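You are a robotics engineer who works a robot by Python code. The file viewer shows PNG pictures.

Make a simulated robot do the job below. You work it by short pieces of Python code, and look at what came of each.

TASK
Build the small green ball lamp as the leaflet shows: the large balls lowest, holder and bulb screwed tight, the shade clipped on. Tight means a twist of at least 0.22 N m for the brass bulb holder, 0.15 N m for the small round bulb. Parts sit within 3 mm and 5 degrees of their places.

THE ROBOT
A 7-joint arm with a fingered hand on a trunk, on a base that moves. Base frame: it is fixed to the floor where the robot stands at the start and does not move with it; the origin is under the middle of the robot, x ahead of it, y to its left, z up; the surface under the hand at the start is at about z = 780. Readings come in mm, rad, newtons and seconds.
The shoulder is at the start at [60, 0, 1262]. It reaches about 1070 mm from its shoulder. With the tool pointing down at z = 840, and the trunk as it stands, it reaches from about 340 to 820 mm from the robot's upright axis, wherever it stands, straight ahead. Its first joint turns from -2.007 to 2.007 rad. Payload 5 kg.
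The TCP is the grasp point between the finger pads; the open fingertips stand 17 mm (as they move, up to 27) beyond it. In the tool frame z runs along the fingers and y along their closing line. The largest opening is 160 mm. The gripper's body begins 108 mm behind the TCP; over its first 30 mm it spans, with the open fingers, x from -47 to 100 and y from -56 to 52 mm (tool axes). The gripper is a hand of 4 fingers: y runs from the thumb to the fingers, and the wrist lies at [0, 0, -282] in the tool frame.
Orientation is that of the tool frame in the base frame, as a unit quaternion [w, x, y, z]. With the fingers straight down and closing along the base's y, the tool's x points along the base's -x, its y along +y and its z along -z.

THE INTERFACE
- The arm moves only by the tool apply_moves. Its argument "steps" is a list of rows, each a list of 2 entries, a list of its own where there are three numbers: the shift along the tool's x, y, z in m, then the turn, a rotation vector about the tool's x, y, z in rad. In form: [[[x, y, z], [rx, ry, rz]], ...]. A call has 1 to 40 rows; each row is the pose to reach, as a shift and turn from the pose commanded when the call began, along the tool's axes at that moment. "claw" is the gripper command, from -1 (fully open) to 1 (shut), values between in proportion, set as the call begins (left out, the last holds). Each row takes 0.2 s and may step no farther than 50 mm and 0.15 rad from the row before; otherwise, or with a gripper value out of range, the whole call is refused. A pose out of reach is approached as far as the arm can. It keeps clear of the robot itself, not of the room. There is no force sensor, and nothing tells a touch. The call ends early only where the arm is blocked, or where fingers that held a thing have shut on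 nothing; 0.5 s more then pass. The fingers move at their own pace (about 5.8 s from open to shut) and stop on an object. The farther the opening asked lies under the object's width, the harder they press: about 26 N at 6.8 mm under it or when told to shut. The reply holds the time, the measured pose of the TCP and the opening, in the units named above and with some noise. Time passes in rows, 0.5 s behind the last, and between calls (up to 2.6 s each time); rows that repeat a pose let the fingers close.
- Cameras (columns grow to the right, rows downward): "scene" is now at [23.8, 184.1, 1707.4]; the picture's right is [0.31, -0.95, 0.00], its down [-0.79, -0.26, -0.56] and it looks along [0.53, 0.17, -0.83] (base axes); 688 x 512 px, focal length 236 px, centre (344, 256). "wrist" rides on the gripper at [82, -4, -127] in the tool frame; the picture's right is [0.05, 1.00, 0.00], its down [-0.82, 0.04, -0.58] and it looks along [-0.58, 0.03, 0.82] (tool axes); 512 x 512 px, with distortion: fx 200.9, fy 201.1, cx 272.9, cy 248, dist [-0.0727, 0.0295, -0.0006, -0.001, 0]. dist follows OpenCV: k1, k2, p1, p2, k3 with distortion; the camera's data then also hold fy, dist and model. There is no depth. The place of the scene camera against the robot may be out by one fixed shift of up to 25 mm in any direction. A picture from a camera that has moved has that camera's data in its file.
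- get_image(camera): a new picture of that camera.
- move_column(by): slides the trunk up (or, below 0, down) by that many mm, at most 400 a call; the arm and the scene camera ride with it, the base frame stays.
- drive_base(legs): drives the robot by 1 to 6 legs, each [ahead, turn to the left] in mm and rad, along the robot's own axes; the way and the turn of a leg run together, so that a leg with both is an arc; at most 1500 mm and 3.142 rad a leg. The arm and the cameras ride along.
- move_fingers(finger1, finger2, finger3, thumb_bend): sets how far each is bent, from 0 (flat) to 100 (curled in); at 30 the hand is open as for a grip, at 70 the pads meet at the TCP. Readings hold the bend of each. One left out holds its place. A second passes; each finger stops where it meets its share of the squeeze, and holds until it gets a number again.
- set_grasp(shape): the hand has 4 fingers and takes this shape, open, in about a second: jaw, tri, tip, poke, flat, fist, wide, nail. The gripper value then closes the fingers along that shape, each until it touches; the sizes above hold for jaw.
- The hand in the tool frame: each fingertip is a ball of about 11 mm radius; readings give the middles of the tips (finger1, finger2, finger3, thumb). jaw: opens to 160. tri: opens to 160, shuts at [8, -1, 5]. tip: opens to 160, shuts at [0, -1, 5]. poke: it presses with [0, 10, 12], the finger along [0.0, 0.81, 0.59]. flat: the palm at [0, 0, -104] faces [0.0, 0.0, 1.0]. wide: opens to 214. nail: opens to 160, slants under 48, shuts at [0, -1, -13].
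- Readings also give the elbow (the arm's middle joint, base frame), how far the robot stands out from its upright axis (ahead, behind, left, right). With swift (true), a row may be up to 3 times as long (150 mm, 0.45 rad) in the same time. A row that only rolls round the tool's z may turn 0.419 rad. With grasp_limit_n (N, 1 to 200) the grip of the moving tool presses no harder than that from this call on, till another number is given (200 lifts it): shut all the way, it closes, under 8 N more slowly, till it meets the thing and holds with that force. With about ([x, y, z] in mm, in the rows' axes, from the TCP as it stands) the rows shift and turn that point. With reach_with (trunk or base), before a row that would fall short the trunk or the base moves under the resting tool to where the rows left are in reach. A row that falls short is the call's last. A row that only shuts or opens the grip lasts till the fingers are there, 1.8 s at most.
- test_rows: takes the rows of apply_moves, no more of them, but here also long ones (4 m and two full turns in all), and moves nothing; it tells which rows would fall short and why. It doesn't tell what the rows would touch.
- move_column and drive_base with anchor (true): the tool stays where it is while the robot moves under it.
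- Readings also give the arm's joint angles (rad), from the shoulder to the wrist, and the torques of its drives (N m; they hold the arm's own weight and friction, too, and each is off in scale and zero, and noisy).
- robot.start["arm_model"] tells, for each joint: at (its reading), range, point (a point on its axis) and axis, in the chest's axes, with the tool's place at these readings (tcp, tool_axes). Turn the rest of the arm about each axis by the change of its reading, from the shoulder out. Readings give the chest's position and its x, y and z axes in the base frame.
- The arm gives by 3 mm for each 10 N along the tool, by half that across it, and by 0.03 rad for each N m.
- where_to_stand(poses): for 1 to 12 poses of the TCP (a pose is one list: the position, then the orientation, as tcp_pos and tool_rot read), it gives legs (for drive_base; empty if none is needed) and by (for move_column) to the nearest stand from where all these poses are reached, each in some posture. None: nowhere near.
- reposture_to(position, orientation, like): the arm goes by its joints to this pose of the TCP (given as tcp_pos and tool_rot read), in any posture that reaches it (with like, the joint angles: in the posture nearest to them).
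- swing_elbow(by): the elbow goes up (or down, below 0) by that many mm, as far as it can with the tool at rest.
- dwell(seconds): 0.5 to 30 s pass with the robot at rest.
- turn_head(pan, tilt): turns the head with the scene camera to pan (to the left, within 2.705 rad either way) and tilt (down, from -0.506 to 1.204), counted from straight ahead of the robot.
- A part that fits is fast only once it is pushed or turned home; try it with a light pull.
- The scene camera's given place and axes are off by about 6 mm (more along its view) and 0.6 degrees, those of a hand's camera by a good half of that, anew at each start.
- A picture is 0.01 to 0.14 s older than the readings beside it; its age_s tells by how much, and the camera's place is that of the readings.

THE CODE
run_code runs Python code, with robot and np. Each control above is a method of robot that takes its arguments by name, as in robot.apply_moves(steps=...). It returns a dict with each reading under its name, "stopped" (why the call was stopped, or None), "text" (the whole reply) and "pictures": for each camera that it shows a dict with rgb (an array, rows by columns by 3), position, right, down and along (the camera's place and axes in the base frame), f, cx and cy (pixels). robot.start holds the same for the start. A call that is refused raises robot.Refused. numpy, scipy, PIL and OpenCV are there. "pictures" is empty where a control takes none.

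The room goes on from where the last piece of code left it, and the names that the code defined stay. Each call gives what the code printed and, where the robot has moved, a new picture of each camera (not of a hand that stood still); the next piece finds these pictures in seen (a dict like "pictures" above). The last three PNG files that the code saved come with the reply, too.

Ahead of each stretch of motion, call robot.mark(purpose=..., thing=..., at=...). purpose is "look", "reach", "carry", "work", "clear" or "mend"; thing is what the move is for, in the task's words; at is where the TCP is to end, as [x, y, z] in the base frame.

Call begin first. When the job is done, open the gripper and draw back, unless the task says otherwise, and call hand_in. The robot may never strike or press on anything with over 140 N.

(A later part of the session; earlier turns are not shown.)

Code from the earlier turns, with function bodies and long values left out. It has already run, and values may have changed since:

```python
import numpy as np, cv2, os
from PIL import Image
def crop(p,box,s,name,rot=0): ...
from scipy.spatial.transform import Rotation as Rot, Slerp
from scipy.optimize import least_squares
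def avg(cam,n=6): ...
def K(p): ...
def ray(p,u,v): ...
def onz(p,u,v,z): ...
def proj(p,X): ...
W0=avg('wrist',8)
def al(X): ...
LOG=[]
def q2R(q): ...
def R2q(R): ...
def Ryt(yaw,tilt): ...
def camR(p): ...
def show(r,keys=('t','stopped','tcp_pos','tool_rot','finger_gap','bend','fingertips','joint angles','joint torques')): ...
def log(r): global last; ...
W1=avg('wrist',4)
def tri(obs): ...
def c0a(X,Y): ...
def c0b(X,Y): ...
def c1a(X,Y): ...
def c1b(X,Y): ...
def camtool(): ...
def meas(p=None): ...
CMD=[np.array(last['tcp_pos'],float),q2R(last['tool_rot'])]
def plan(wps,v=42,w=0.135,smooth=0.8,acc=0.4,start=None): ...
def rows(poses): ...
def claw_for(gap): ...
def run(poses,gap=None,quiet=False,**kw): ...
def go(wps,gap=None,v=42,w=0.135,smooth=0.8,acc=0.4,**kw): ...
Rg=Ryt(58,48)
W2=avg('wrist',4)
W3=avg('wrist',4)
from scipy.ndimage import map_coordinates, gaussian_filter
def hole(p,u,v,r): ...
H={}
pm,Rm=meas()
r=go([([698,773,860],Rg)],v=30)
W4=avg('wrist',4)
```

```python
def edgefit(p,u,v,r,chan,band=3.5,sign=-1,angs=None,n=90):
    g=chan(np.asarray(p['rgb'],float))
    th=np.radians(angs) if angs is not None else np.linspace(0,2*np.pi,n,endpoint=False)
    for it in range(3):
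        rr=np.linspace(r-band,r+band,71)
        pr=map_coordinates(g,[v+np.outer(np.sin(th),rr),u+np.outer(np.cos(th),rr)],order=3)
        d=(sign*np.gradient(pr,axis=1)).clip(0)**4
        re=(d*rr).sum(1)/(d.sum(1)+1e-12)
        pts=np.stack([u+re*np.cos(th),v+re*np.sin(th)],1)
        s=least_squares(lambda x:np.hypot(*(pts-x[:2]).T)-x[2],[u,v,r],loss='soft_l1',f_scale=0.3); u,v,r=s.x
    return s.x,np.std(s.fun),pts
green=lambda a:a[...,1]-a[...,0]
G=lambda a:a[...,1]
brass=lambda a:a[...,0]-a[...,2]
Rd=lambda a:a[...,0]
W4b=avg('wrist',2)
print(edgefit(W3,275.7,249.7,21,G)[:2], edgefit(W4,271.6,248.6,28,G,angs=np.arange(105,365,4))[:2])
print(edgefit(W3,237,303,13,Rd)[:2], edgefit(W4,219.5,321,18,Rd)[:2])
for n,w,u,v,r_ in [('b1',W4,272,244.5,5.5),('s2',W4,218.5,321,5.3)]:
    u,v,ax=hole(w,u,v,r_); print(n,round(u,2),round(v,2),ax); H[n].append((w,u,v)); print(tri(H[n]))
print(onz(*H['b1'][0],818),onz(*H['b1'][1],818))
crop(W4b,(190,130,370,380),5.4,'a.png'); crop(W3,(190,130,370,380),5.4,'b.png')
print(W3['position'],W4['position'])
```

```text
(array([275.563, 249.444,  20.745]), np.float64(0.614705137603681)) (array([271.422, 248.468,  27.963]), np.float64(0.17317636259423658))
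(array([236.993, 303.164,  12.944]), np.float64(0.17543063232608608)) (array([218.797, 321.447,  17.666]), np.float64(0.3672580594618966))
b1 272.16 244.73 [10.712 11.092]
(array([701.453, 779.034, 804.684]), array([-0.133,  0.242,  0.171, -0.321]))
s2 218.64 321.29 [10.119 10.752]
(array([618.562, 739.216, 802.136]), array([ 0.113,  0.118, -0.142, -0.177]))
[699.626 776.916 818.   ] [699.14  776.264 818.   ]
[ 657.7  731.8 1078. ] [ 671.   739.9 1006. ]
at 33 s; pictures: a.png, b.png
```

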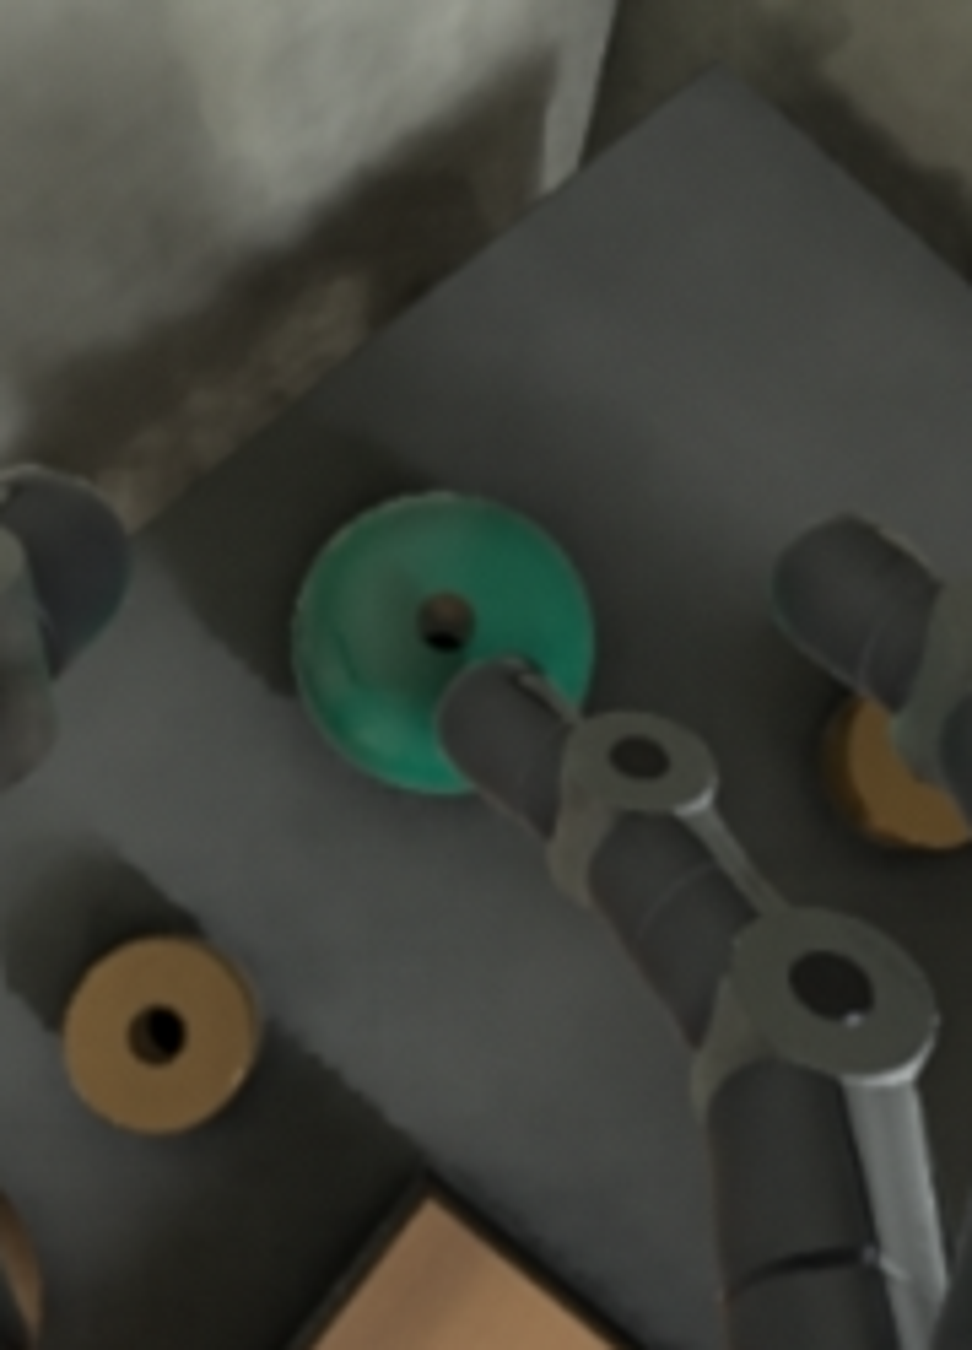

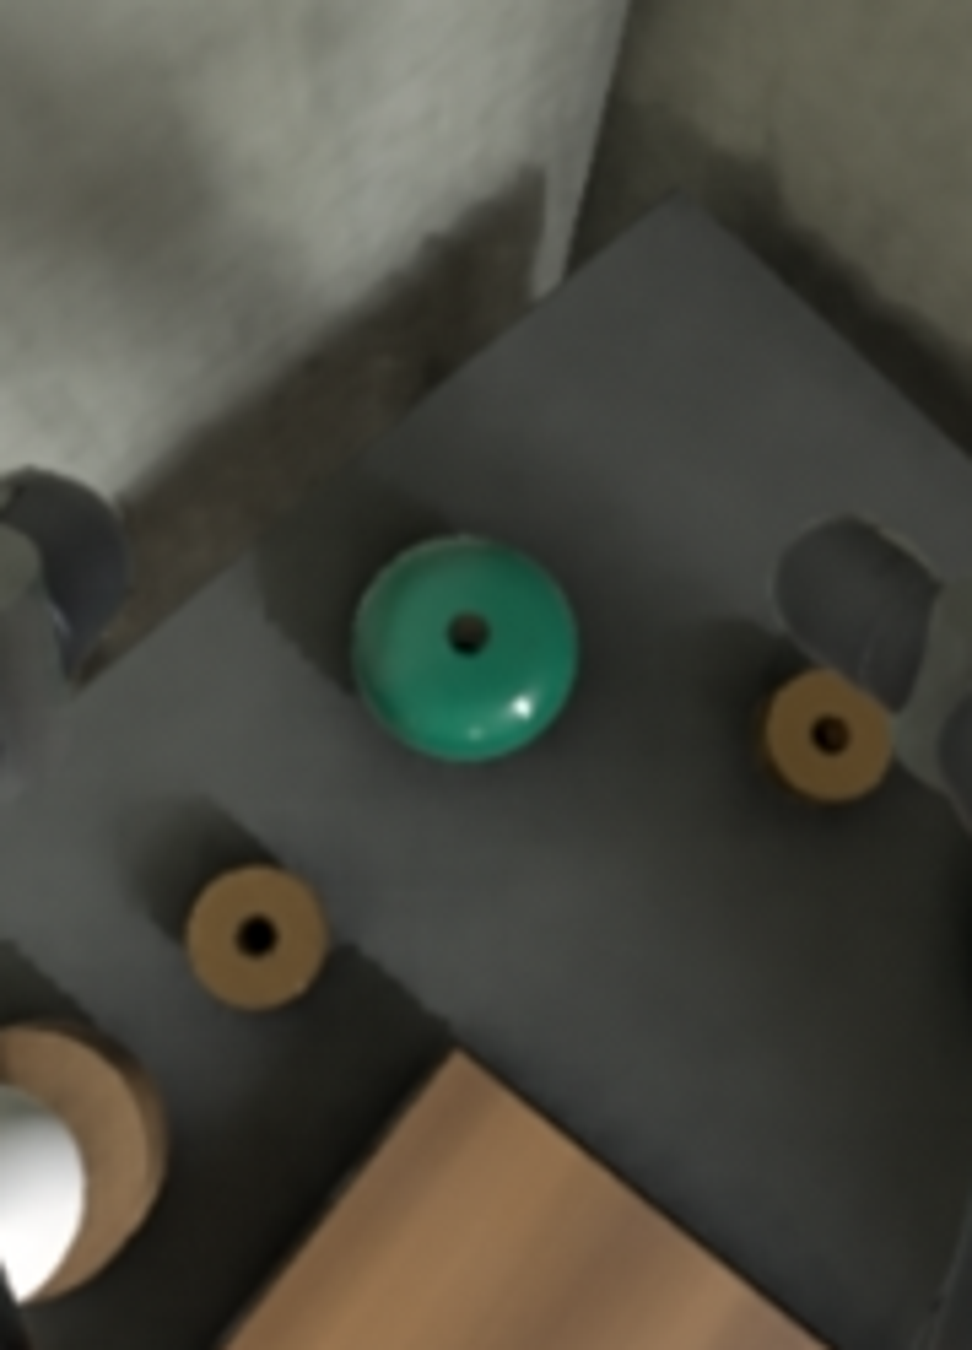

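```python
r=log(robot.move_fingers(finger3=100,finger2=52,thumb_bend=52)); show(r,('t','stopped','tcp_pos','finger_gap','bend','fingertips'))
W5=avg('wrist',4); print(W5['position'])
crop(W5,(120,130,440,420),4,'a.png')
```

```text
t : 33.9
stopped : None
tcp_pos : [694.9, 771.8, 860.7]
finger_gap : 161.8
bend : [1.0, 52.0, 83.0, 52.0]
fingertips : [[29.9, 123.7, -13.7], [0.7, 46.7, 6.8], [-30.4, -18.6, -10.7], [-0.4, -49.0, 4.1]]
[ 670.9  740.1 1006.3]
at 34 s; pictures: scene, wrist, a.png
```

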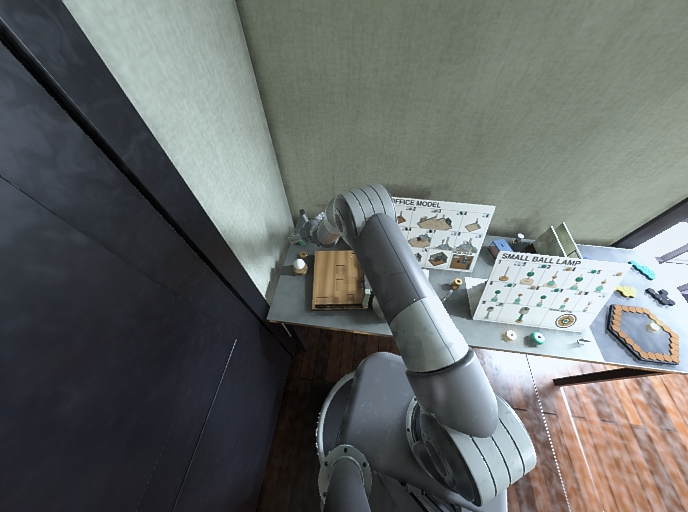

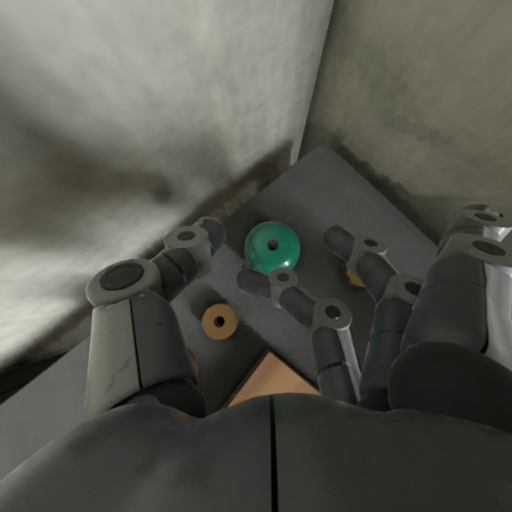

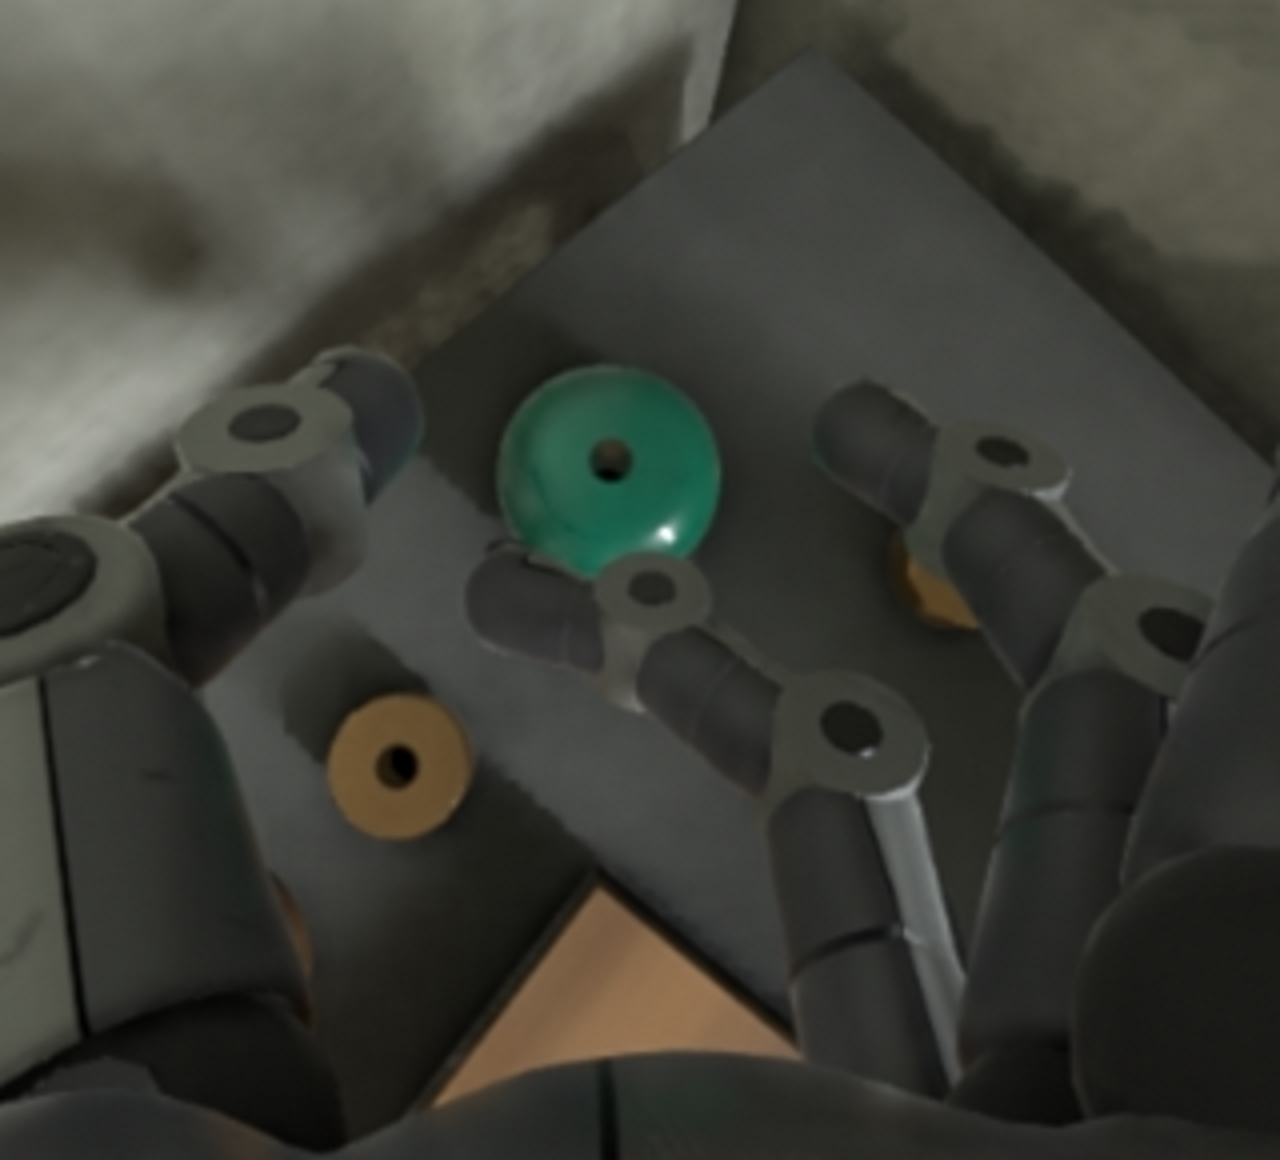

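```python
r=log(robot.dwell(seconds=1.5)); show(r,('t','stopped','tcp_pos','finger_gap','bend','fingertips'))
W5=avg('wrist',4); print(W5['position'])
crop(W5,(120,130,440,420),4,'a.png')
```

```text
t : 35.4
stopped : None
tcp_pos : [694.9, 771.8, 860.7]
finger_gap : 161.8
bend : [1.0, 52.0, 92.0, 52.0]
fingertips : [[29.9, 123.7, -13.7], [0.7, 46.7, 6.8], [-29.9, -26.1, -34.1], [-0.4, -49.0, 4.1]]
[ 670.9  740.1 1006.3]
at 35 s; pictures: scene, wrist, a.png
```

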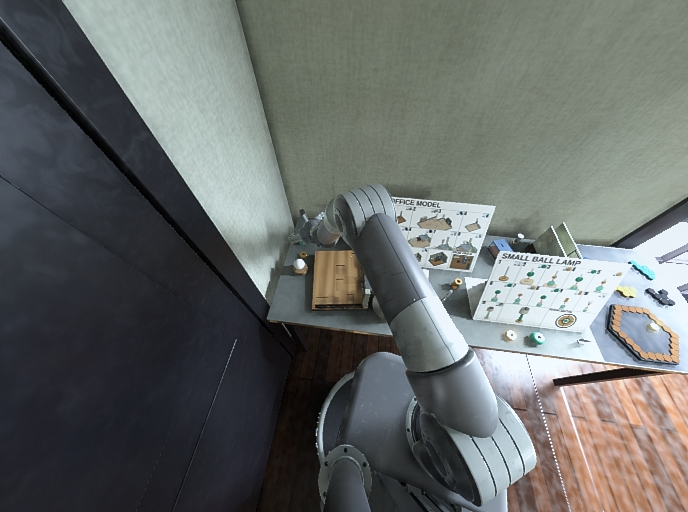

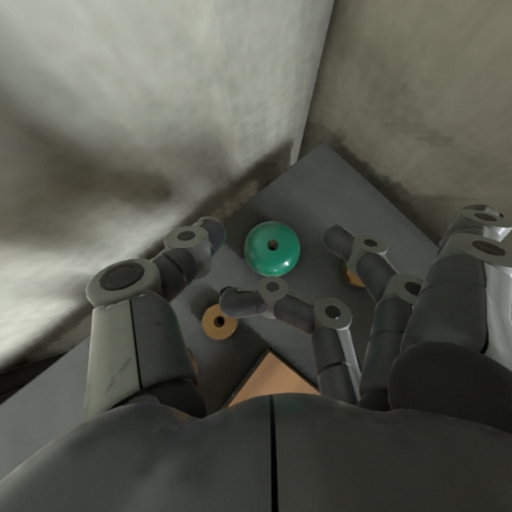

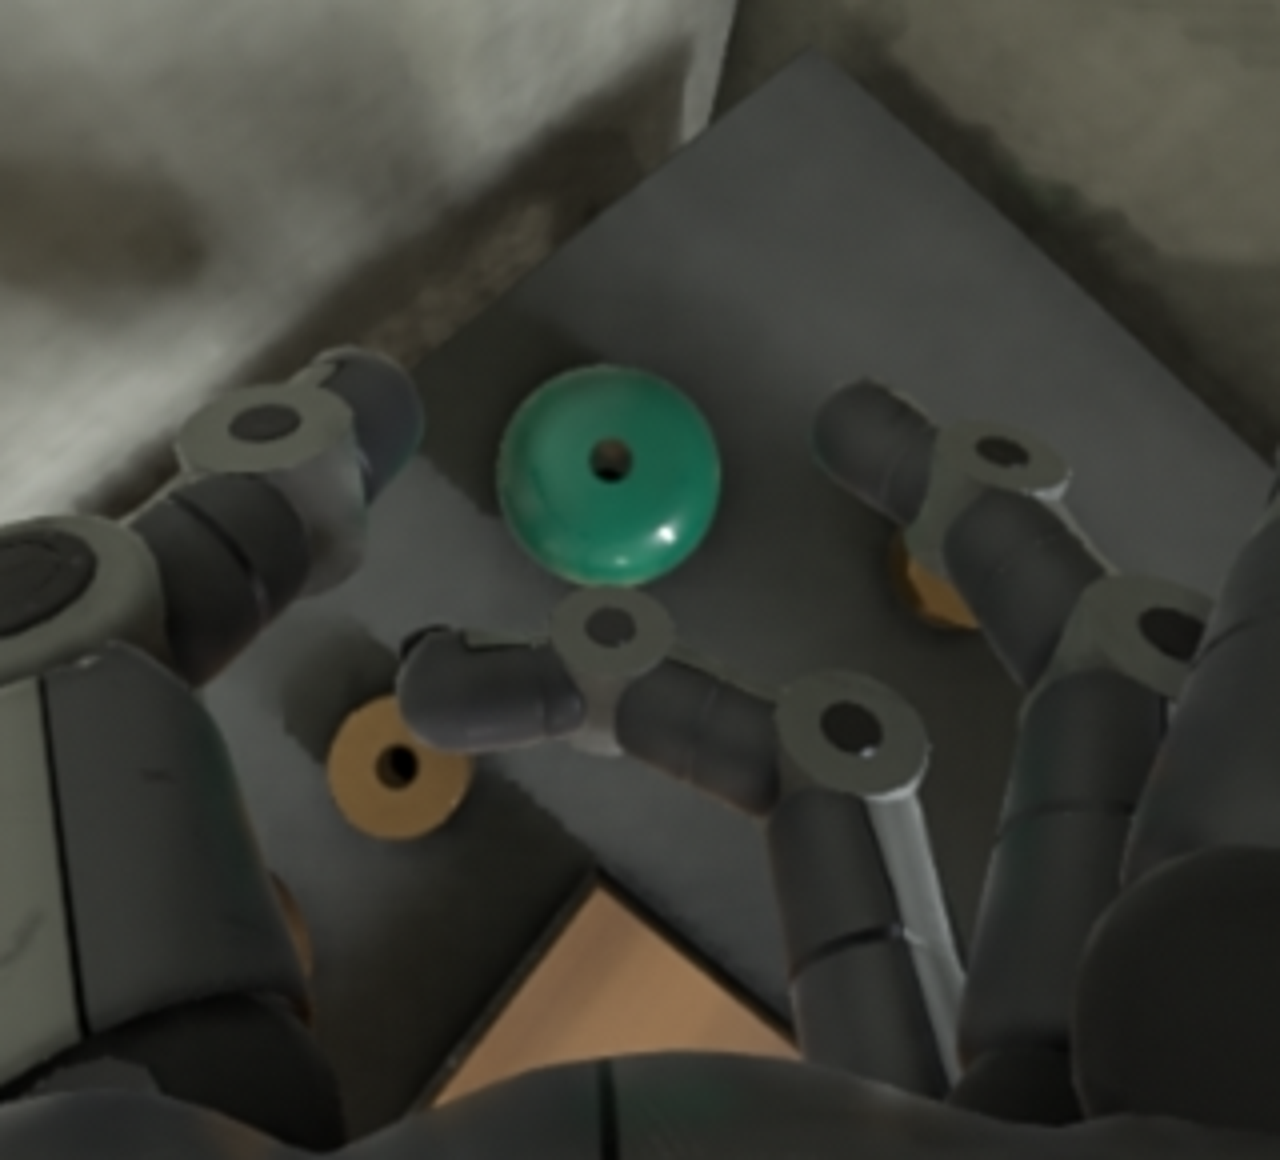

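```python
tc,Rc=camtool(); print(tc)
PT=dict(W5); PT.update(position=tc,right=Rc[:,0],down=Rc[:,1],along=Rc[:,2])   # camera in tool frame
def overlay(p,curves,box,s,name,gamma=1.0):
    a=(255*(np.asarray(p['rgb'],float)/255)**gamma).clip(0,255).astype(np.uint8)
    im=np.array(Image.fromarray(a).crop(box).resize((int((box[2]-box[0])*s),int((box[3]-box[1])*s)),Image.BICUBIC))
    cols=[(255,0,0),(255,255,0),(0,160,255),(255,0,255),(0,255,255),(255,128,0)]
    for i,c in enumerate(curves):
        for u,v in c: cv2.circle(im,(int(round((u+.5-box[0])*s-.5)),int(round((v+.5-box[1])*s-.5))),1,cols[i%6],-1)
    Image.fromarray(im).save(name)
def circ3(c,r,n=(0,0,1),N=48):
    n=np.array(n,float); n/=np.linalg.norm(n); a=np.cross(n,[1,0.01,0.02]); a/=np.linalg.norm(a); b=np.cross(n,a)
    th=np.linspace(0,2*np.pi,N,endpoint=False)
    return np.array(c)+r*(np.outer(np.cos(th),a)+np.outer(np.sin(th),b))
def sph(p,c,r): return proj(p,circ3(c,r,np.array(c)-p['position']))
overlay(W5,[sph(PT,f,11) for f in last['fingertips']],(185,205,365,325),7.5,'a.png',0.7)
overlay(W1,[sph(PT,f,11) for f in LOG[1][0]['fingertips']],(110,175,450,290),4,'b.png',0.7)
crop(W3,(295,155,335,185),16,'c.png'); a=Image.open('c.png').copy(); crop(W4,(303,130,343,160),16,'c.png'); b=Image.open('c.png').copy()
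Image.fromarray((np.hstack([a,b])*2.5).clip(0,255).astype(np.uint8)).save('c.png')
```

```text
[  81.741   -4.235 -127.794]
at 35 s; pictures: a.png, b.png, c.png
```

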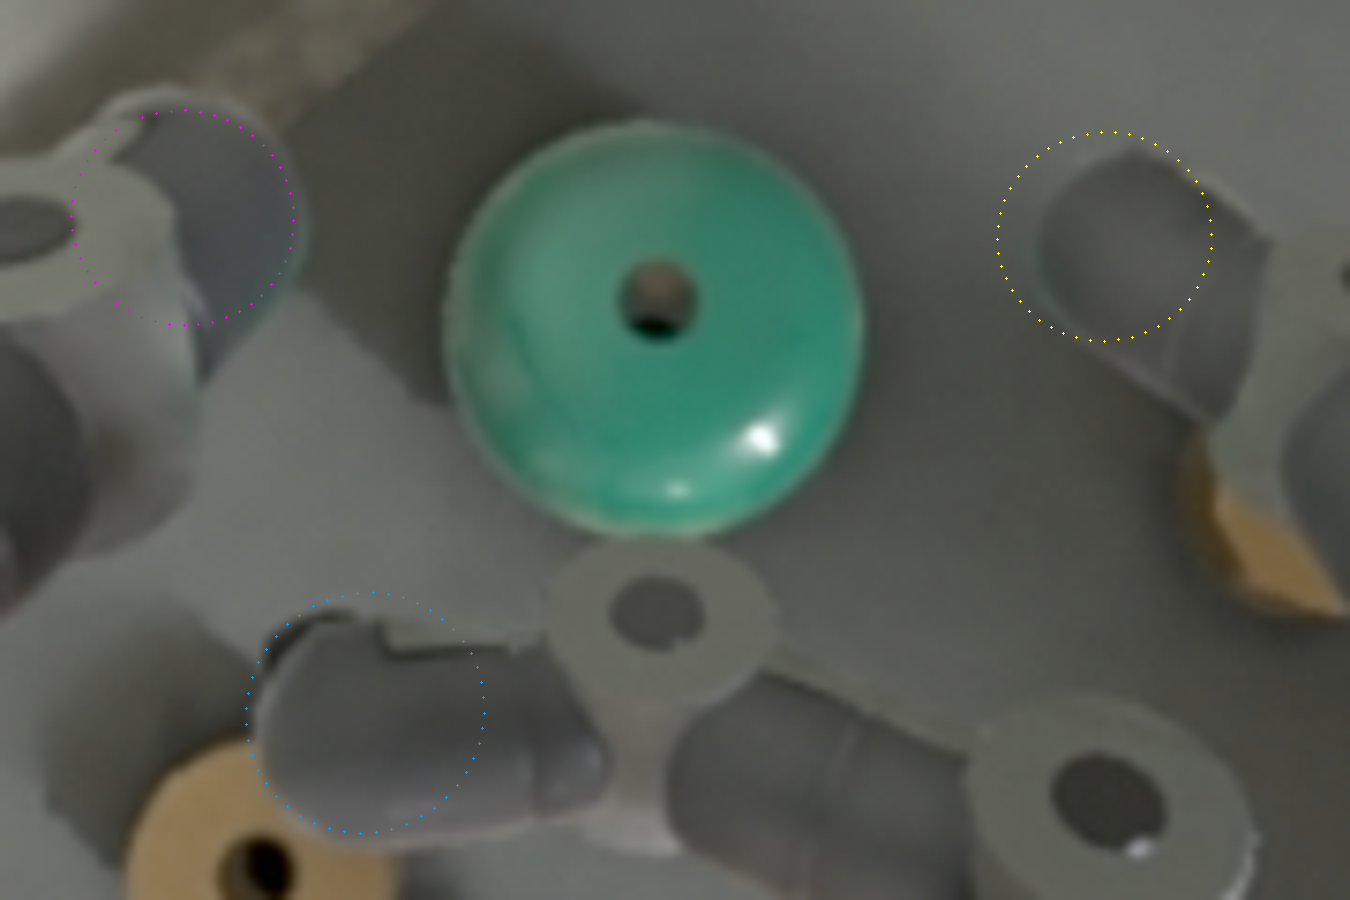

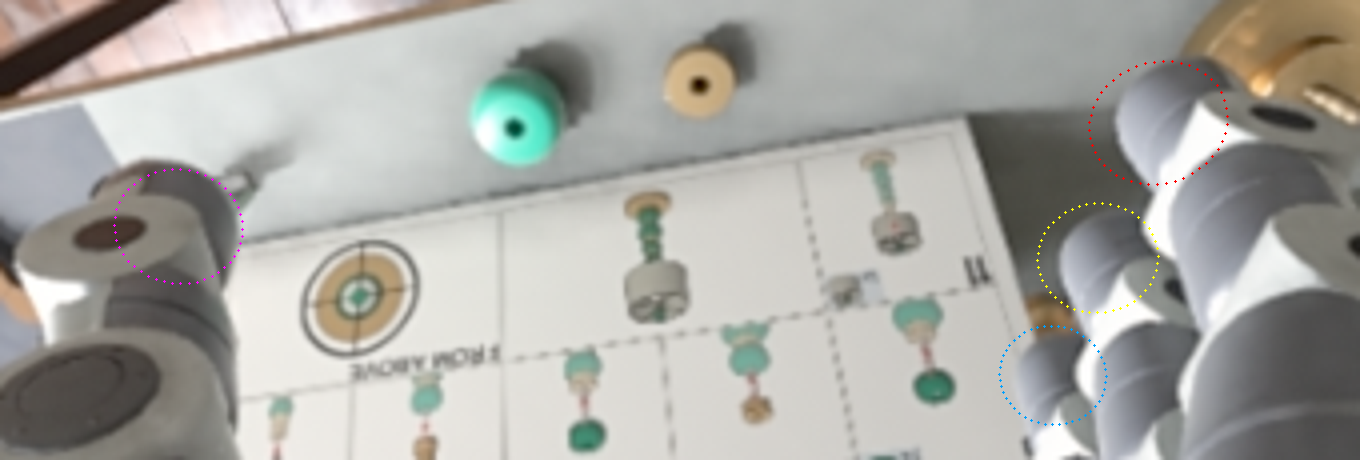

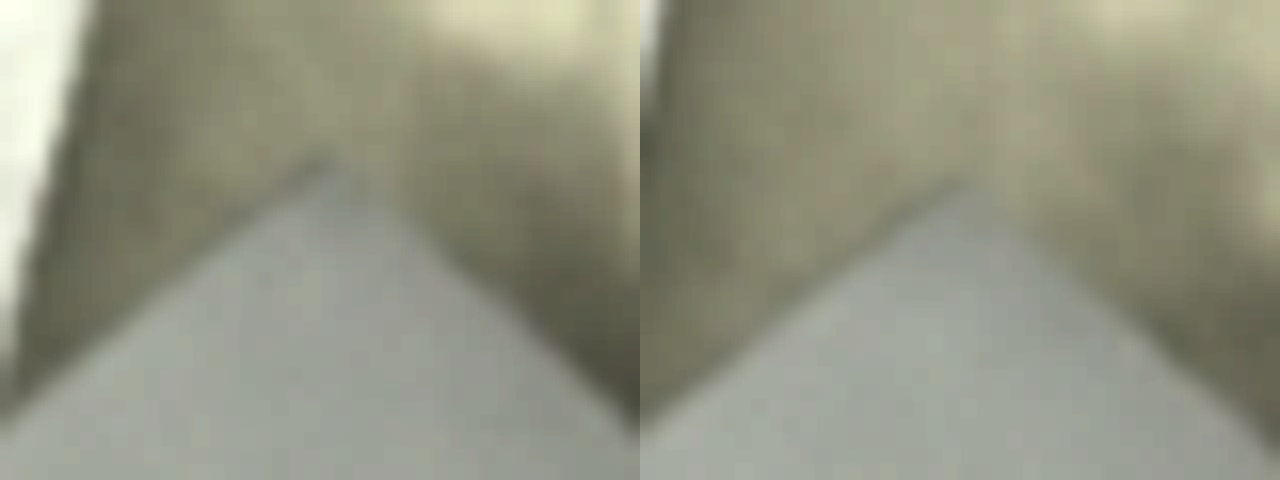

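```python
CAL=np.array([-2.3,0,2.0,0,0,0.])  # shift (right,down,along), rotvec in camera axes
def cor(p,cal=None):
    cal=CAL if cal is None else cal
    R=camR(p); q=dict(p); R2=R@Rot.from_rotvec(cal[3:6]).as_matrix()
    q.update(position=p['position']+R@cal[:3],right=R2[:,0],down=R2[:,1],along=R2[:,2]); return q
print(tri([(cor(W3),315.75,164.3),(cor(W4),323.25,140.75)]))
e3=edgefit(W3,275.7,249.7,21,G); e5=edgefit(W5,271.6,248.6,28,G); print(e3[:2],e5[:2])
for z in [795,798,801]:
    for w,e in [(W3,e3),(W5,e5)]:
        X=onz(cor(w),*e[0][:2],z); print(z,X,np.linalg.norm(X-cor(w)['position'])*np.sin(np.arctan(e[0][2]/201)))
print(meas()[0],CMD[0])
# clearance to the bulb and the board
for n,X in [('bulb',np.array([545,720,835.])),('board corner',onz(cor(W5),269.5,350,803)),('s2',np.array([617,740,794.]))]:
    print(n,Rg.T@(X-np.array([695,773,801.])))
```

```text
(array([839.413, 879.177, 773.881]), array([-0.028, -0.008,  0.036,  0.01 ]))
(array([275.563, 249.444,  20.745]), np.float64(0.614705137603681)) (array([271.581, 248.492,  27.972]), np.float64(0.20726793443258656))
795 [698.629 779.294 795.   ] 29.55443404207973
795 [697.959 778.763 795.   ] 29.56331311885973
798 [698.174 778.803 798.   ] 29.23887025598451
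798 [697.547 778.23  798.   ] 29.139497682610994
801 [697.719 778.312 801.   ] 28.92330646988929
801 [697.134 777.697 801.   ] 28.71568224636227
[695.487 772.111 860.007] [698. 773. 860.]
bulb [ -57.996  -99.121 -115.223]
board corner [-60.549   0.828 -70.235]
s2 [-51.586 -48.66  -46.83 ]
at 35 s; pictures: none, as the robot has not moved
```

```python
PIN=np.array([0.15,-1.15,5.45])
def off(): return CMD[0]-meas()[0]
def fwd(yaw): return np.array([np.cos(np.radians(yaw)),np.sin(np.radians(yaw)),0])
UP=np.array([0,0,1.])
B=np.array([697.5,778.2,798.5])
T=B-Rg@PIN+off()
r=go([(T+UP*18-fwd(58)*4,Rg),(T,Rg)],v=16)
show(r,('bend','fingertips','joint torques'))
W6=avg('wrist',4)
e=edgefit(W6,274,236,38,G,angs=np.r_[205:335:4,30:60:4,120:155:4]); print(e[:2])
crop(W6,(185,165,365,325),7.5,'a.png')
```

```text
t 37.2 rows 6 cmd [698.789 774.96  802.028] err [-2.038  0.401 -0.329] [ 0.001  0.002 -0.001] read [696.6, 775.8, 802.4] gap 161.8
bend : [1.0, 52.0, 100.0, 52.0]
fingertips : [[29.9, 123.7, -13.7], [0.7, 46.7, 6.8], [-30.0, -25.0, -51.8], [-0.4, -49.0, 4.1]]
joint torques : [1.45, -50.34, 1.53, -5.01, 0.2, 1.53, -0.07]
(array([274.341, 237.343,  38.688]), np.float64(0.18646530984652684))
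at 37 s; pictures: scene, wrist, a.png
```

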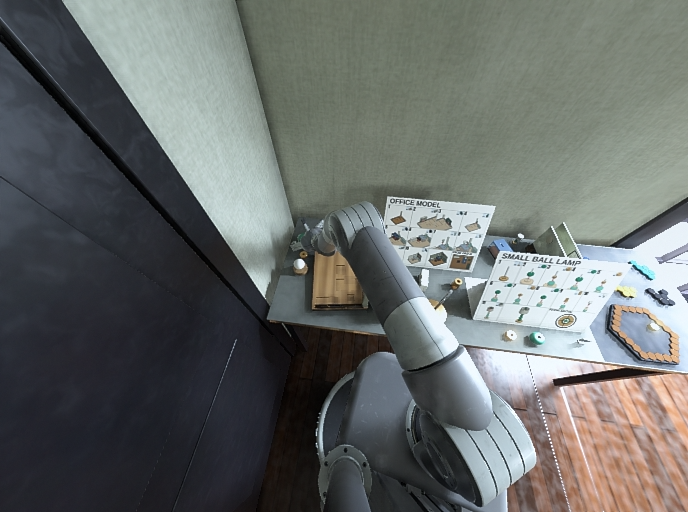

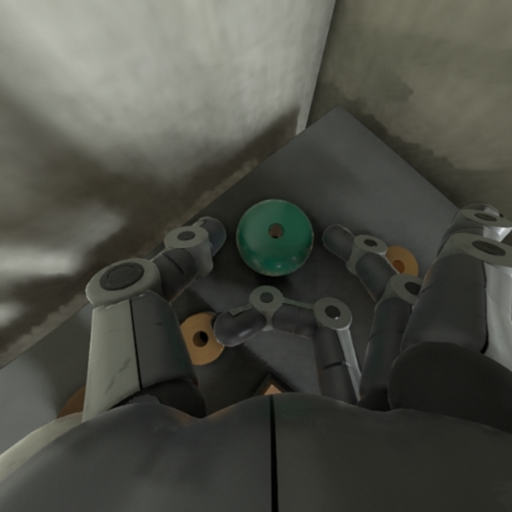

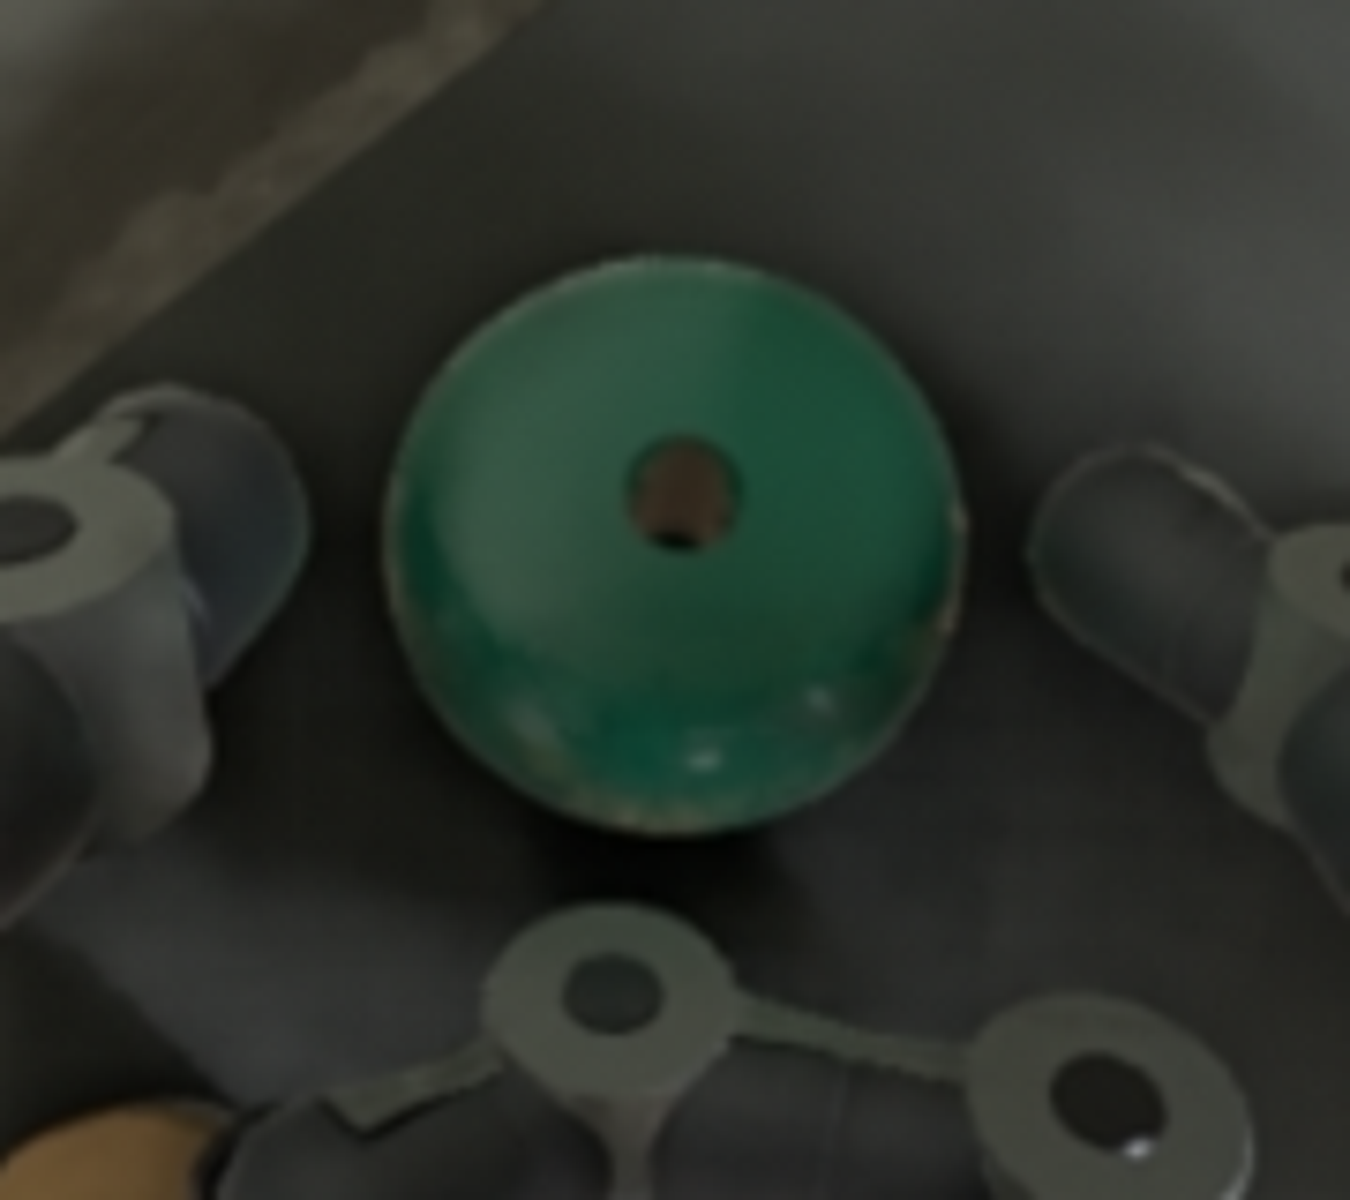

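```python
h6=hole(W6,275.5,230.5,7.6); print(h6)
r=log(robot.move_fingers(finger2=59,thumb_bend=59)); show(r,('t','stopped','finger_gap','bend','fingertips','joint torques'))
W7=avg('wrist',4)
ANG=np.r_[205:335:4,30:150:4]
print(edgefit(W7,274,237,38.6,G,angs=ANG)[:2],edgefit(W6,274,237,38.6,G,angs=ANG)[:2])
print(edgefit(W7,275.5,230.5,7.6,green,band=2.5,sign=1)[:2],edgefit(W6,275.5,230.5,7.6,green,band=2.5,sign=1)[:2])
crop(W7,(185,165,365,325),7.5,'a.png')
```

```text
(275.6390686035156, 230.23204040527344, array([15.508, 15.956]))
t : 39.1
stopped : None
finger_gap : 145.7
bend : [1.0, 55.0, 100.0, 60.0]
fingertips : [[29.9, 123.7, -13.7], [0.7, 41.0, 7.4], [-30.0, -25.0, -51.8], [0.3, -32.9, 4.6]]
joint torques : [2.71, -49.28, 0.95, -4.77, 0.14, 1.2, -0.04]
(array([280.959, 237.253,  38.569]), np.float64(0.22135096623379938)) (array([274.344, 237.23 ,  38.606]), np.float64(0.1972713131319915))
(array([281.974, 230.981,   6.761]), np.float64(0.34009035186656894)) (array([275.634, 230.737,   7.067]), np.float64(0.4526356746329743))
at 39 s; pictures: scene, wrist, a.png
```

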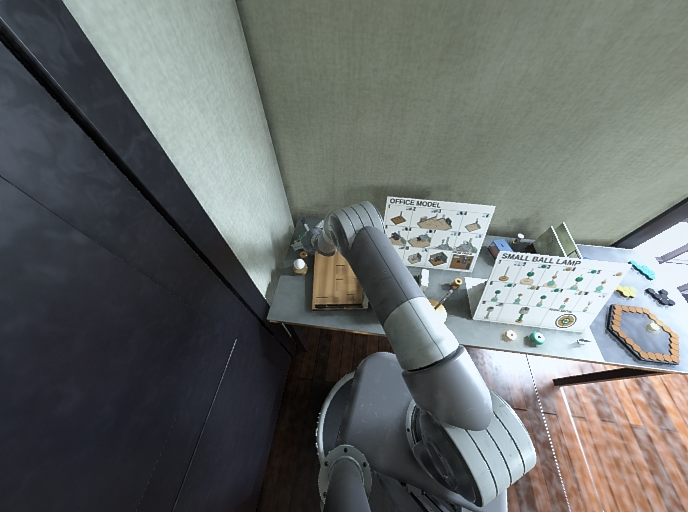

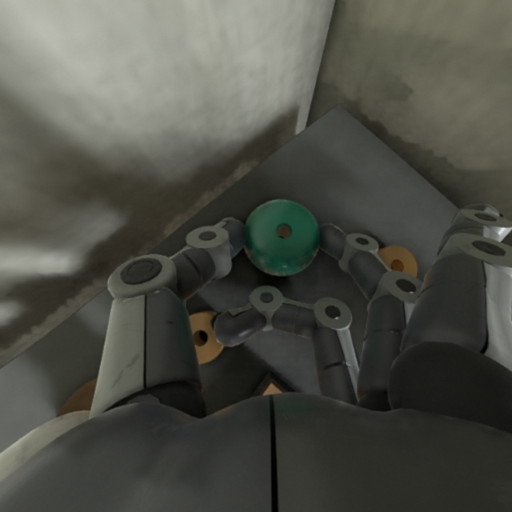

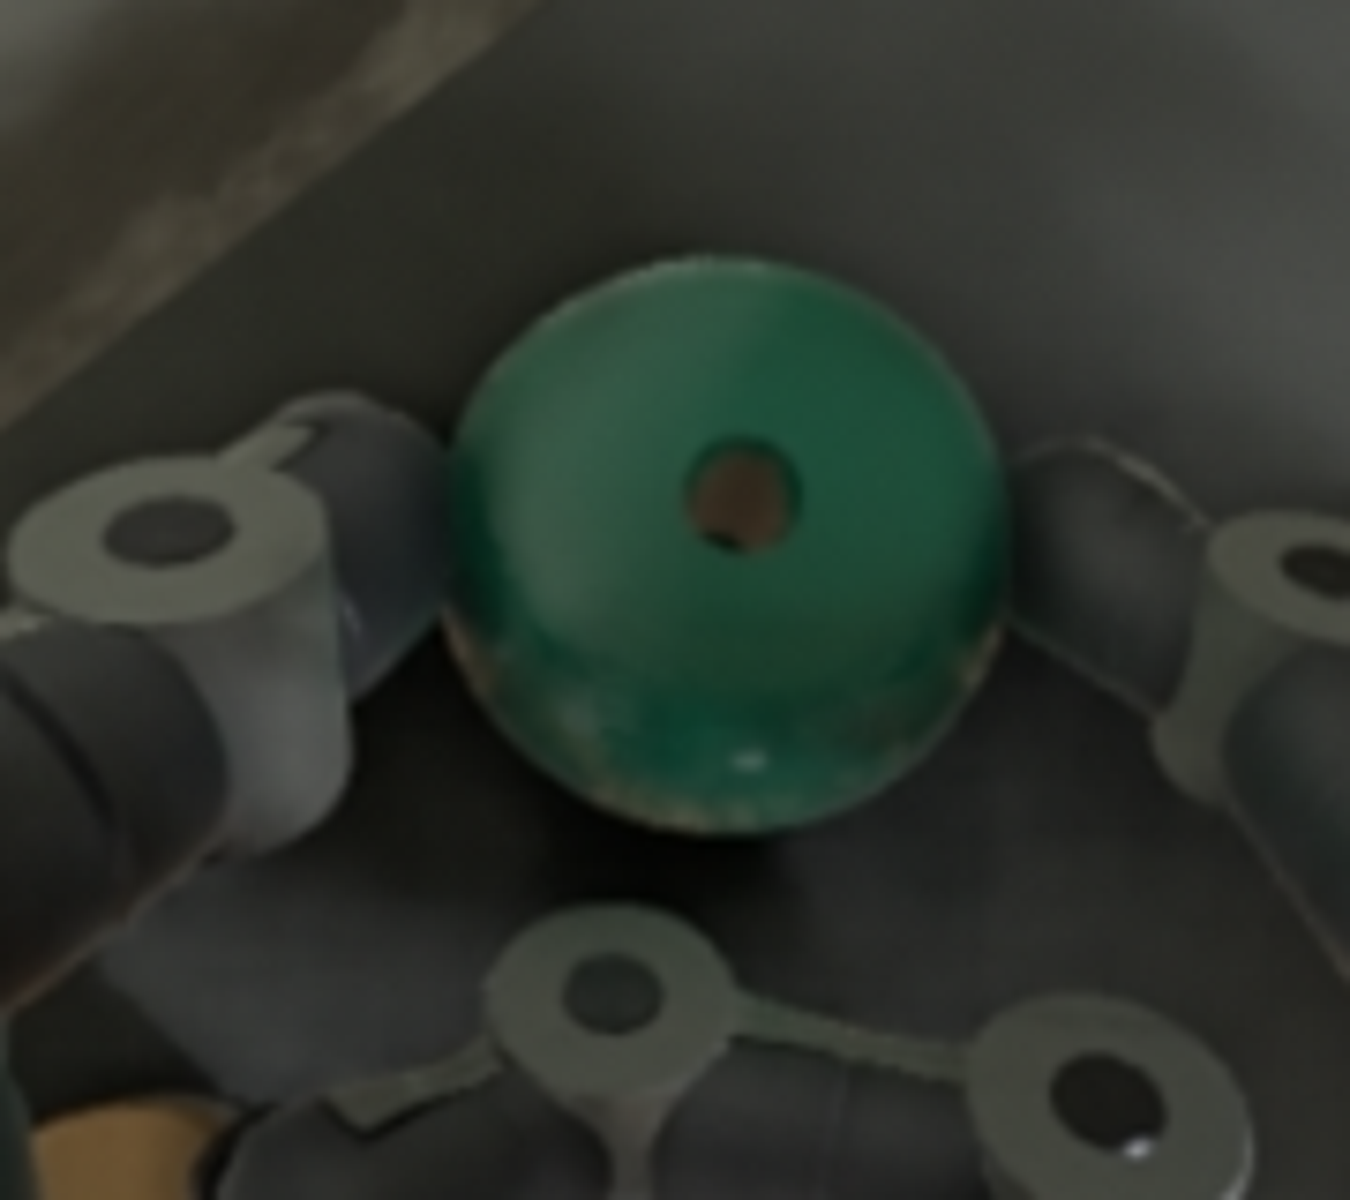

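```python
def rgt(yaw): return -np.cross(UP,fwd(yaw))
print(onz(cor(W6),274.34,237.3,797),onz(cor(W5),271.58,248.49,797),onz(cor(W3),275.56,249.44,797))
print(onz(cor(W2),245+270/6-.5,60+857/6-.5,995))
ROD=np.array([541,143,995.])
robot.mark(purpose='carry',thing='large ball',at=[541,143,830])
BT=np.array([0.3,4,6.])
st1=ROD+fwd(58)*105-rgt(58)*10+UP*55-Rg@BT
ps=plan([(CMD[0]+UP*70,Rg),([640,600,1040],Rg),([610,380,1060],Rg),(st1,Rg)],acc=0.25)
print(len(ps),robot.test_rows(steps=rows(ps+[(ROD+UP*50,Rg),(ROD-UP*165,Rg)]))['text'])
r=run(ps); show(r,('bend','fingertips','joint angles','joint torques'))
W8=avg('wrist',4)
print(edgefit(W8,281,237,38.6,G,angs=ANG)[:2])
crop(W8,(0,0,512,512),2.5,'a.png')
```

```text
[697.192 777.828 797.   ] [697.684 778.41  797.   ] [698.326 778.974 797.   ]
[540.017 141.105 995.   ]
20 every row is in reach
fingertips at the last pose, as now bent (base frame): [[650.0, 86.0, 861.0], [577.0, 126.0, 825.0], [487.0, 107.0, 843.0], [513.0, 163.0, 827.0]]
t 43.7 rows 20 cmd [ 582.3    235.512 1053.792] err [-2.407 -1.259 -1.049] [ 0.001  0.003 -0.   ] read [580.9, 234.3, 1053.1] gap 145.3
bend : [1.0, 54.0, 100.0, 60.0]
fingertips : [[29.9, 123.7, -13.7], [0.7, 41.0, 7.4], [-30.3, -25.0, -53.3], [0.3, -32.9, 4.6]]
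joint angles : [0.148, 0.408, -0.241, 2.433, 1.25, 1.058, -1.435]
joint torques : [0.8, -27.7, 1.34, -3.45, 0.65, 1.74, 0.01]
(array([281.646, 237.726,  40.08 ]), np.float64(7.08843468482882))
at 44 s; pictures: scene, wrist, a.png
```

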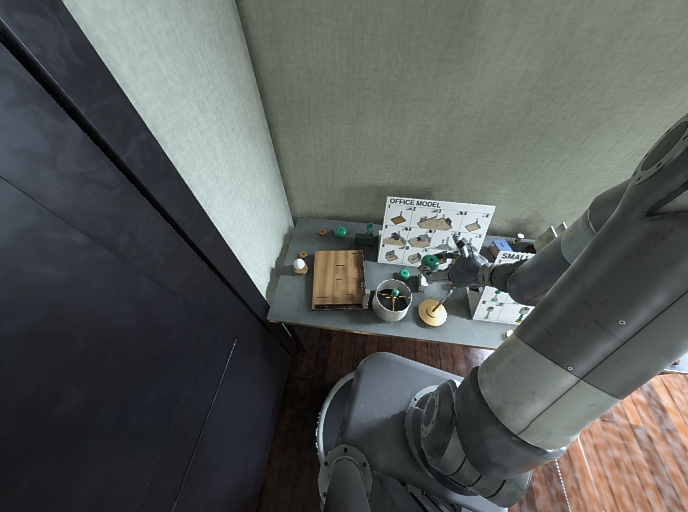

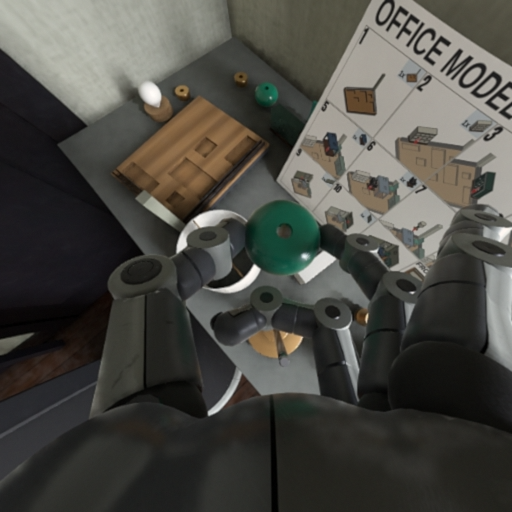

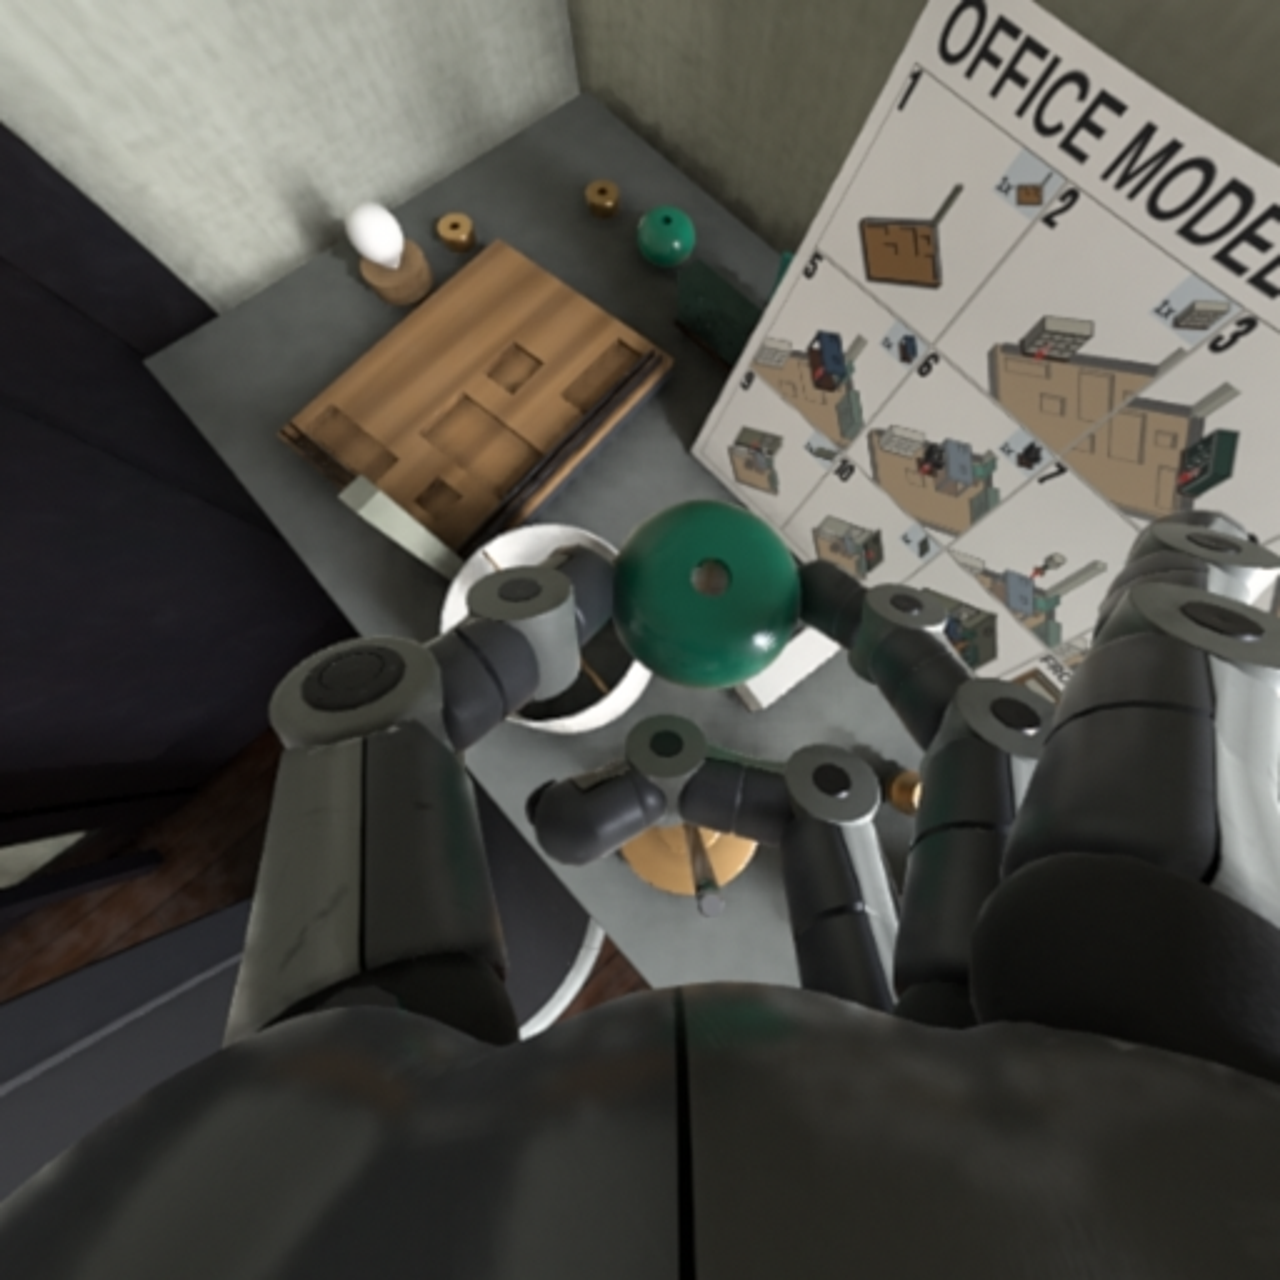

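```python
def tiles(lst,name,gamma=1.0):
    ims=[]
    for p,u,v,h,s in lst:
        a=(255*(np.asarray(p['rgb'],float)/255)**gamma).clip(0,255).astype(np.uint8)
        ims.append(np.array(Image.fromarray(a).crop((u-h,v-h,u+h,v+h)).resize((2*h*s,2*h*s),Image.BICUBIC)))
    Image.fromarray(np.hstack(ims)).save(name)
W8=avg('wrist',8)
tiles([(W2,288,203,16,20),(W8,283,355,16,20)],'a.png')
crop(W8,(125,60,295,135),8,'b.png',)
print(tri([(cor(W2),289.5,202.3),(cor(W8),284,361.5)]))
```

```text
(array([ 538.66 ,  141.299, 1000.341]), array([-0.409, -0.634,  1.025, -0.082]))
at 44 s; pictures: a.png, b.png
```

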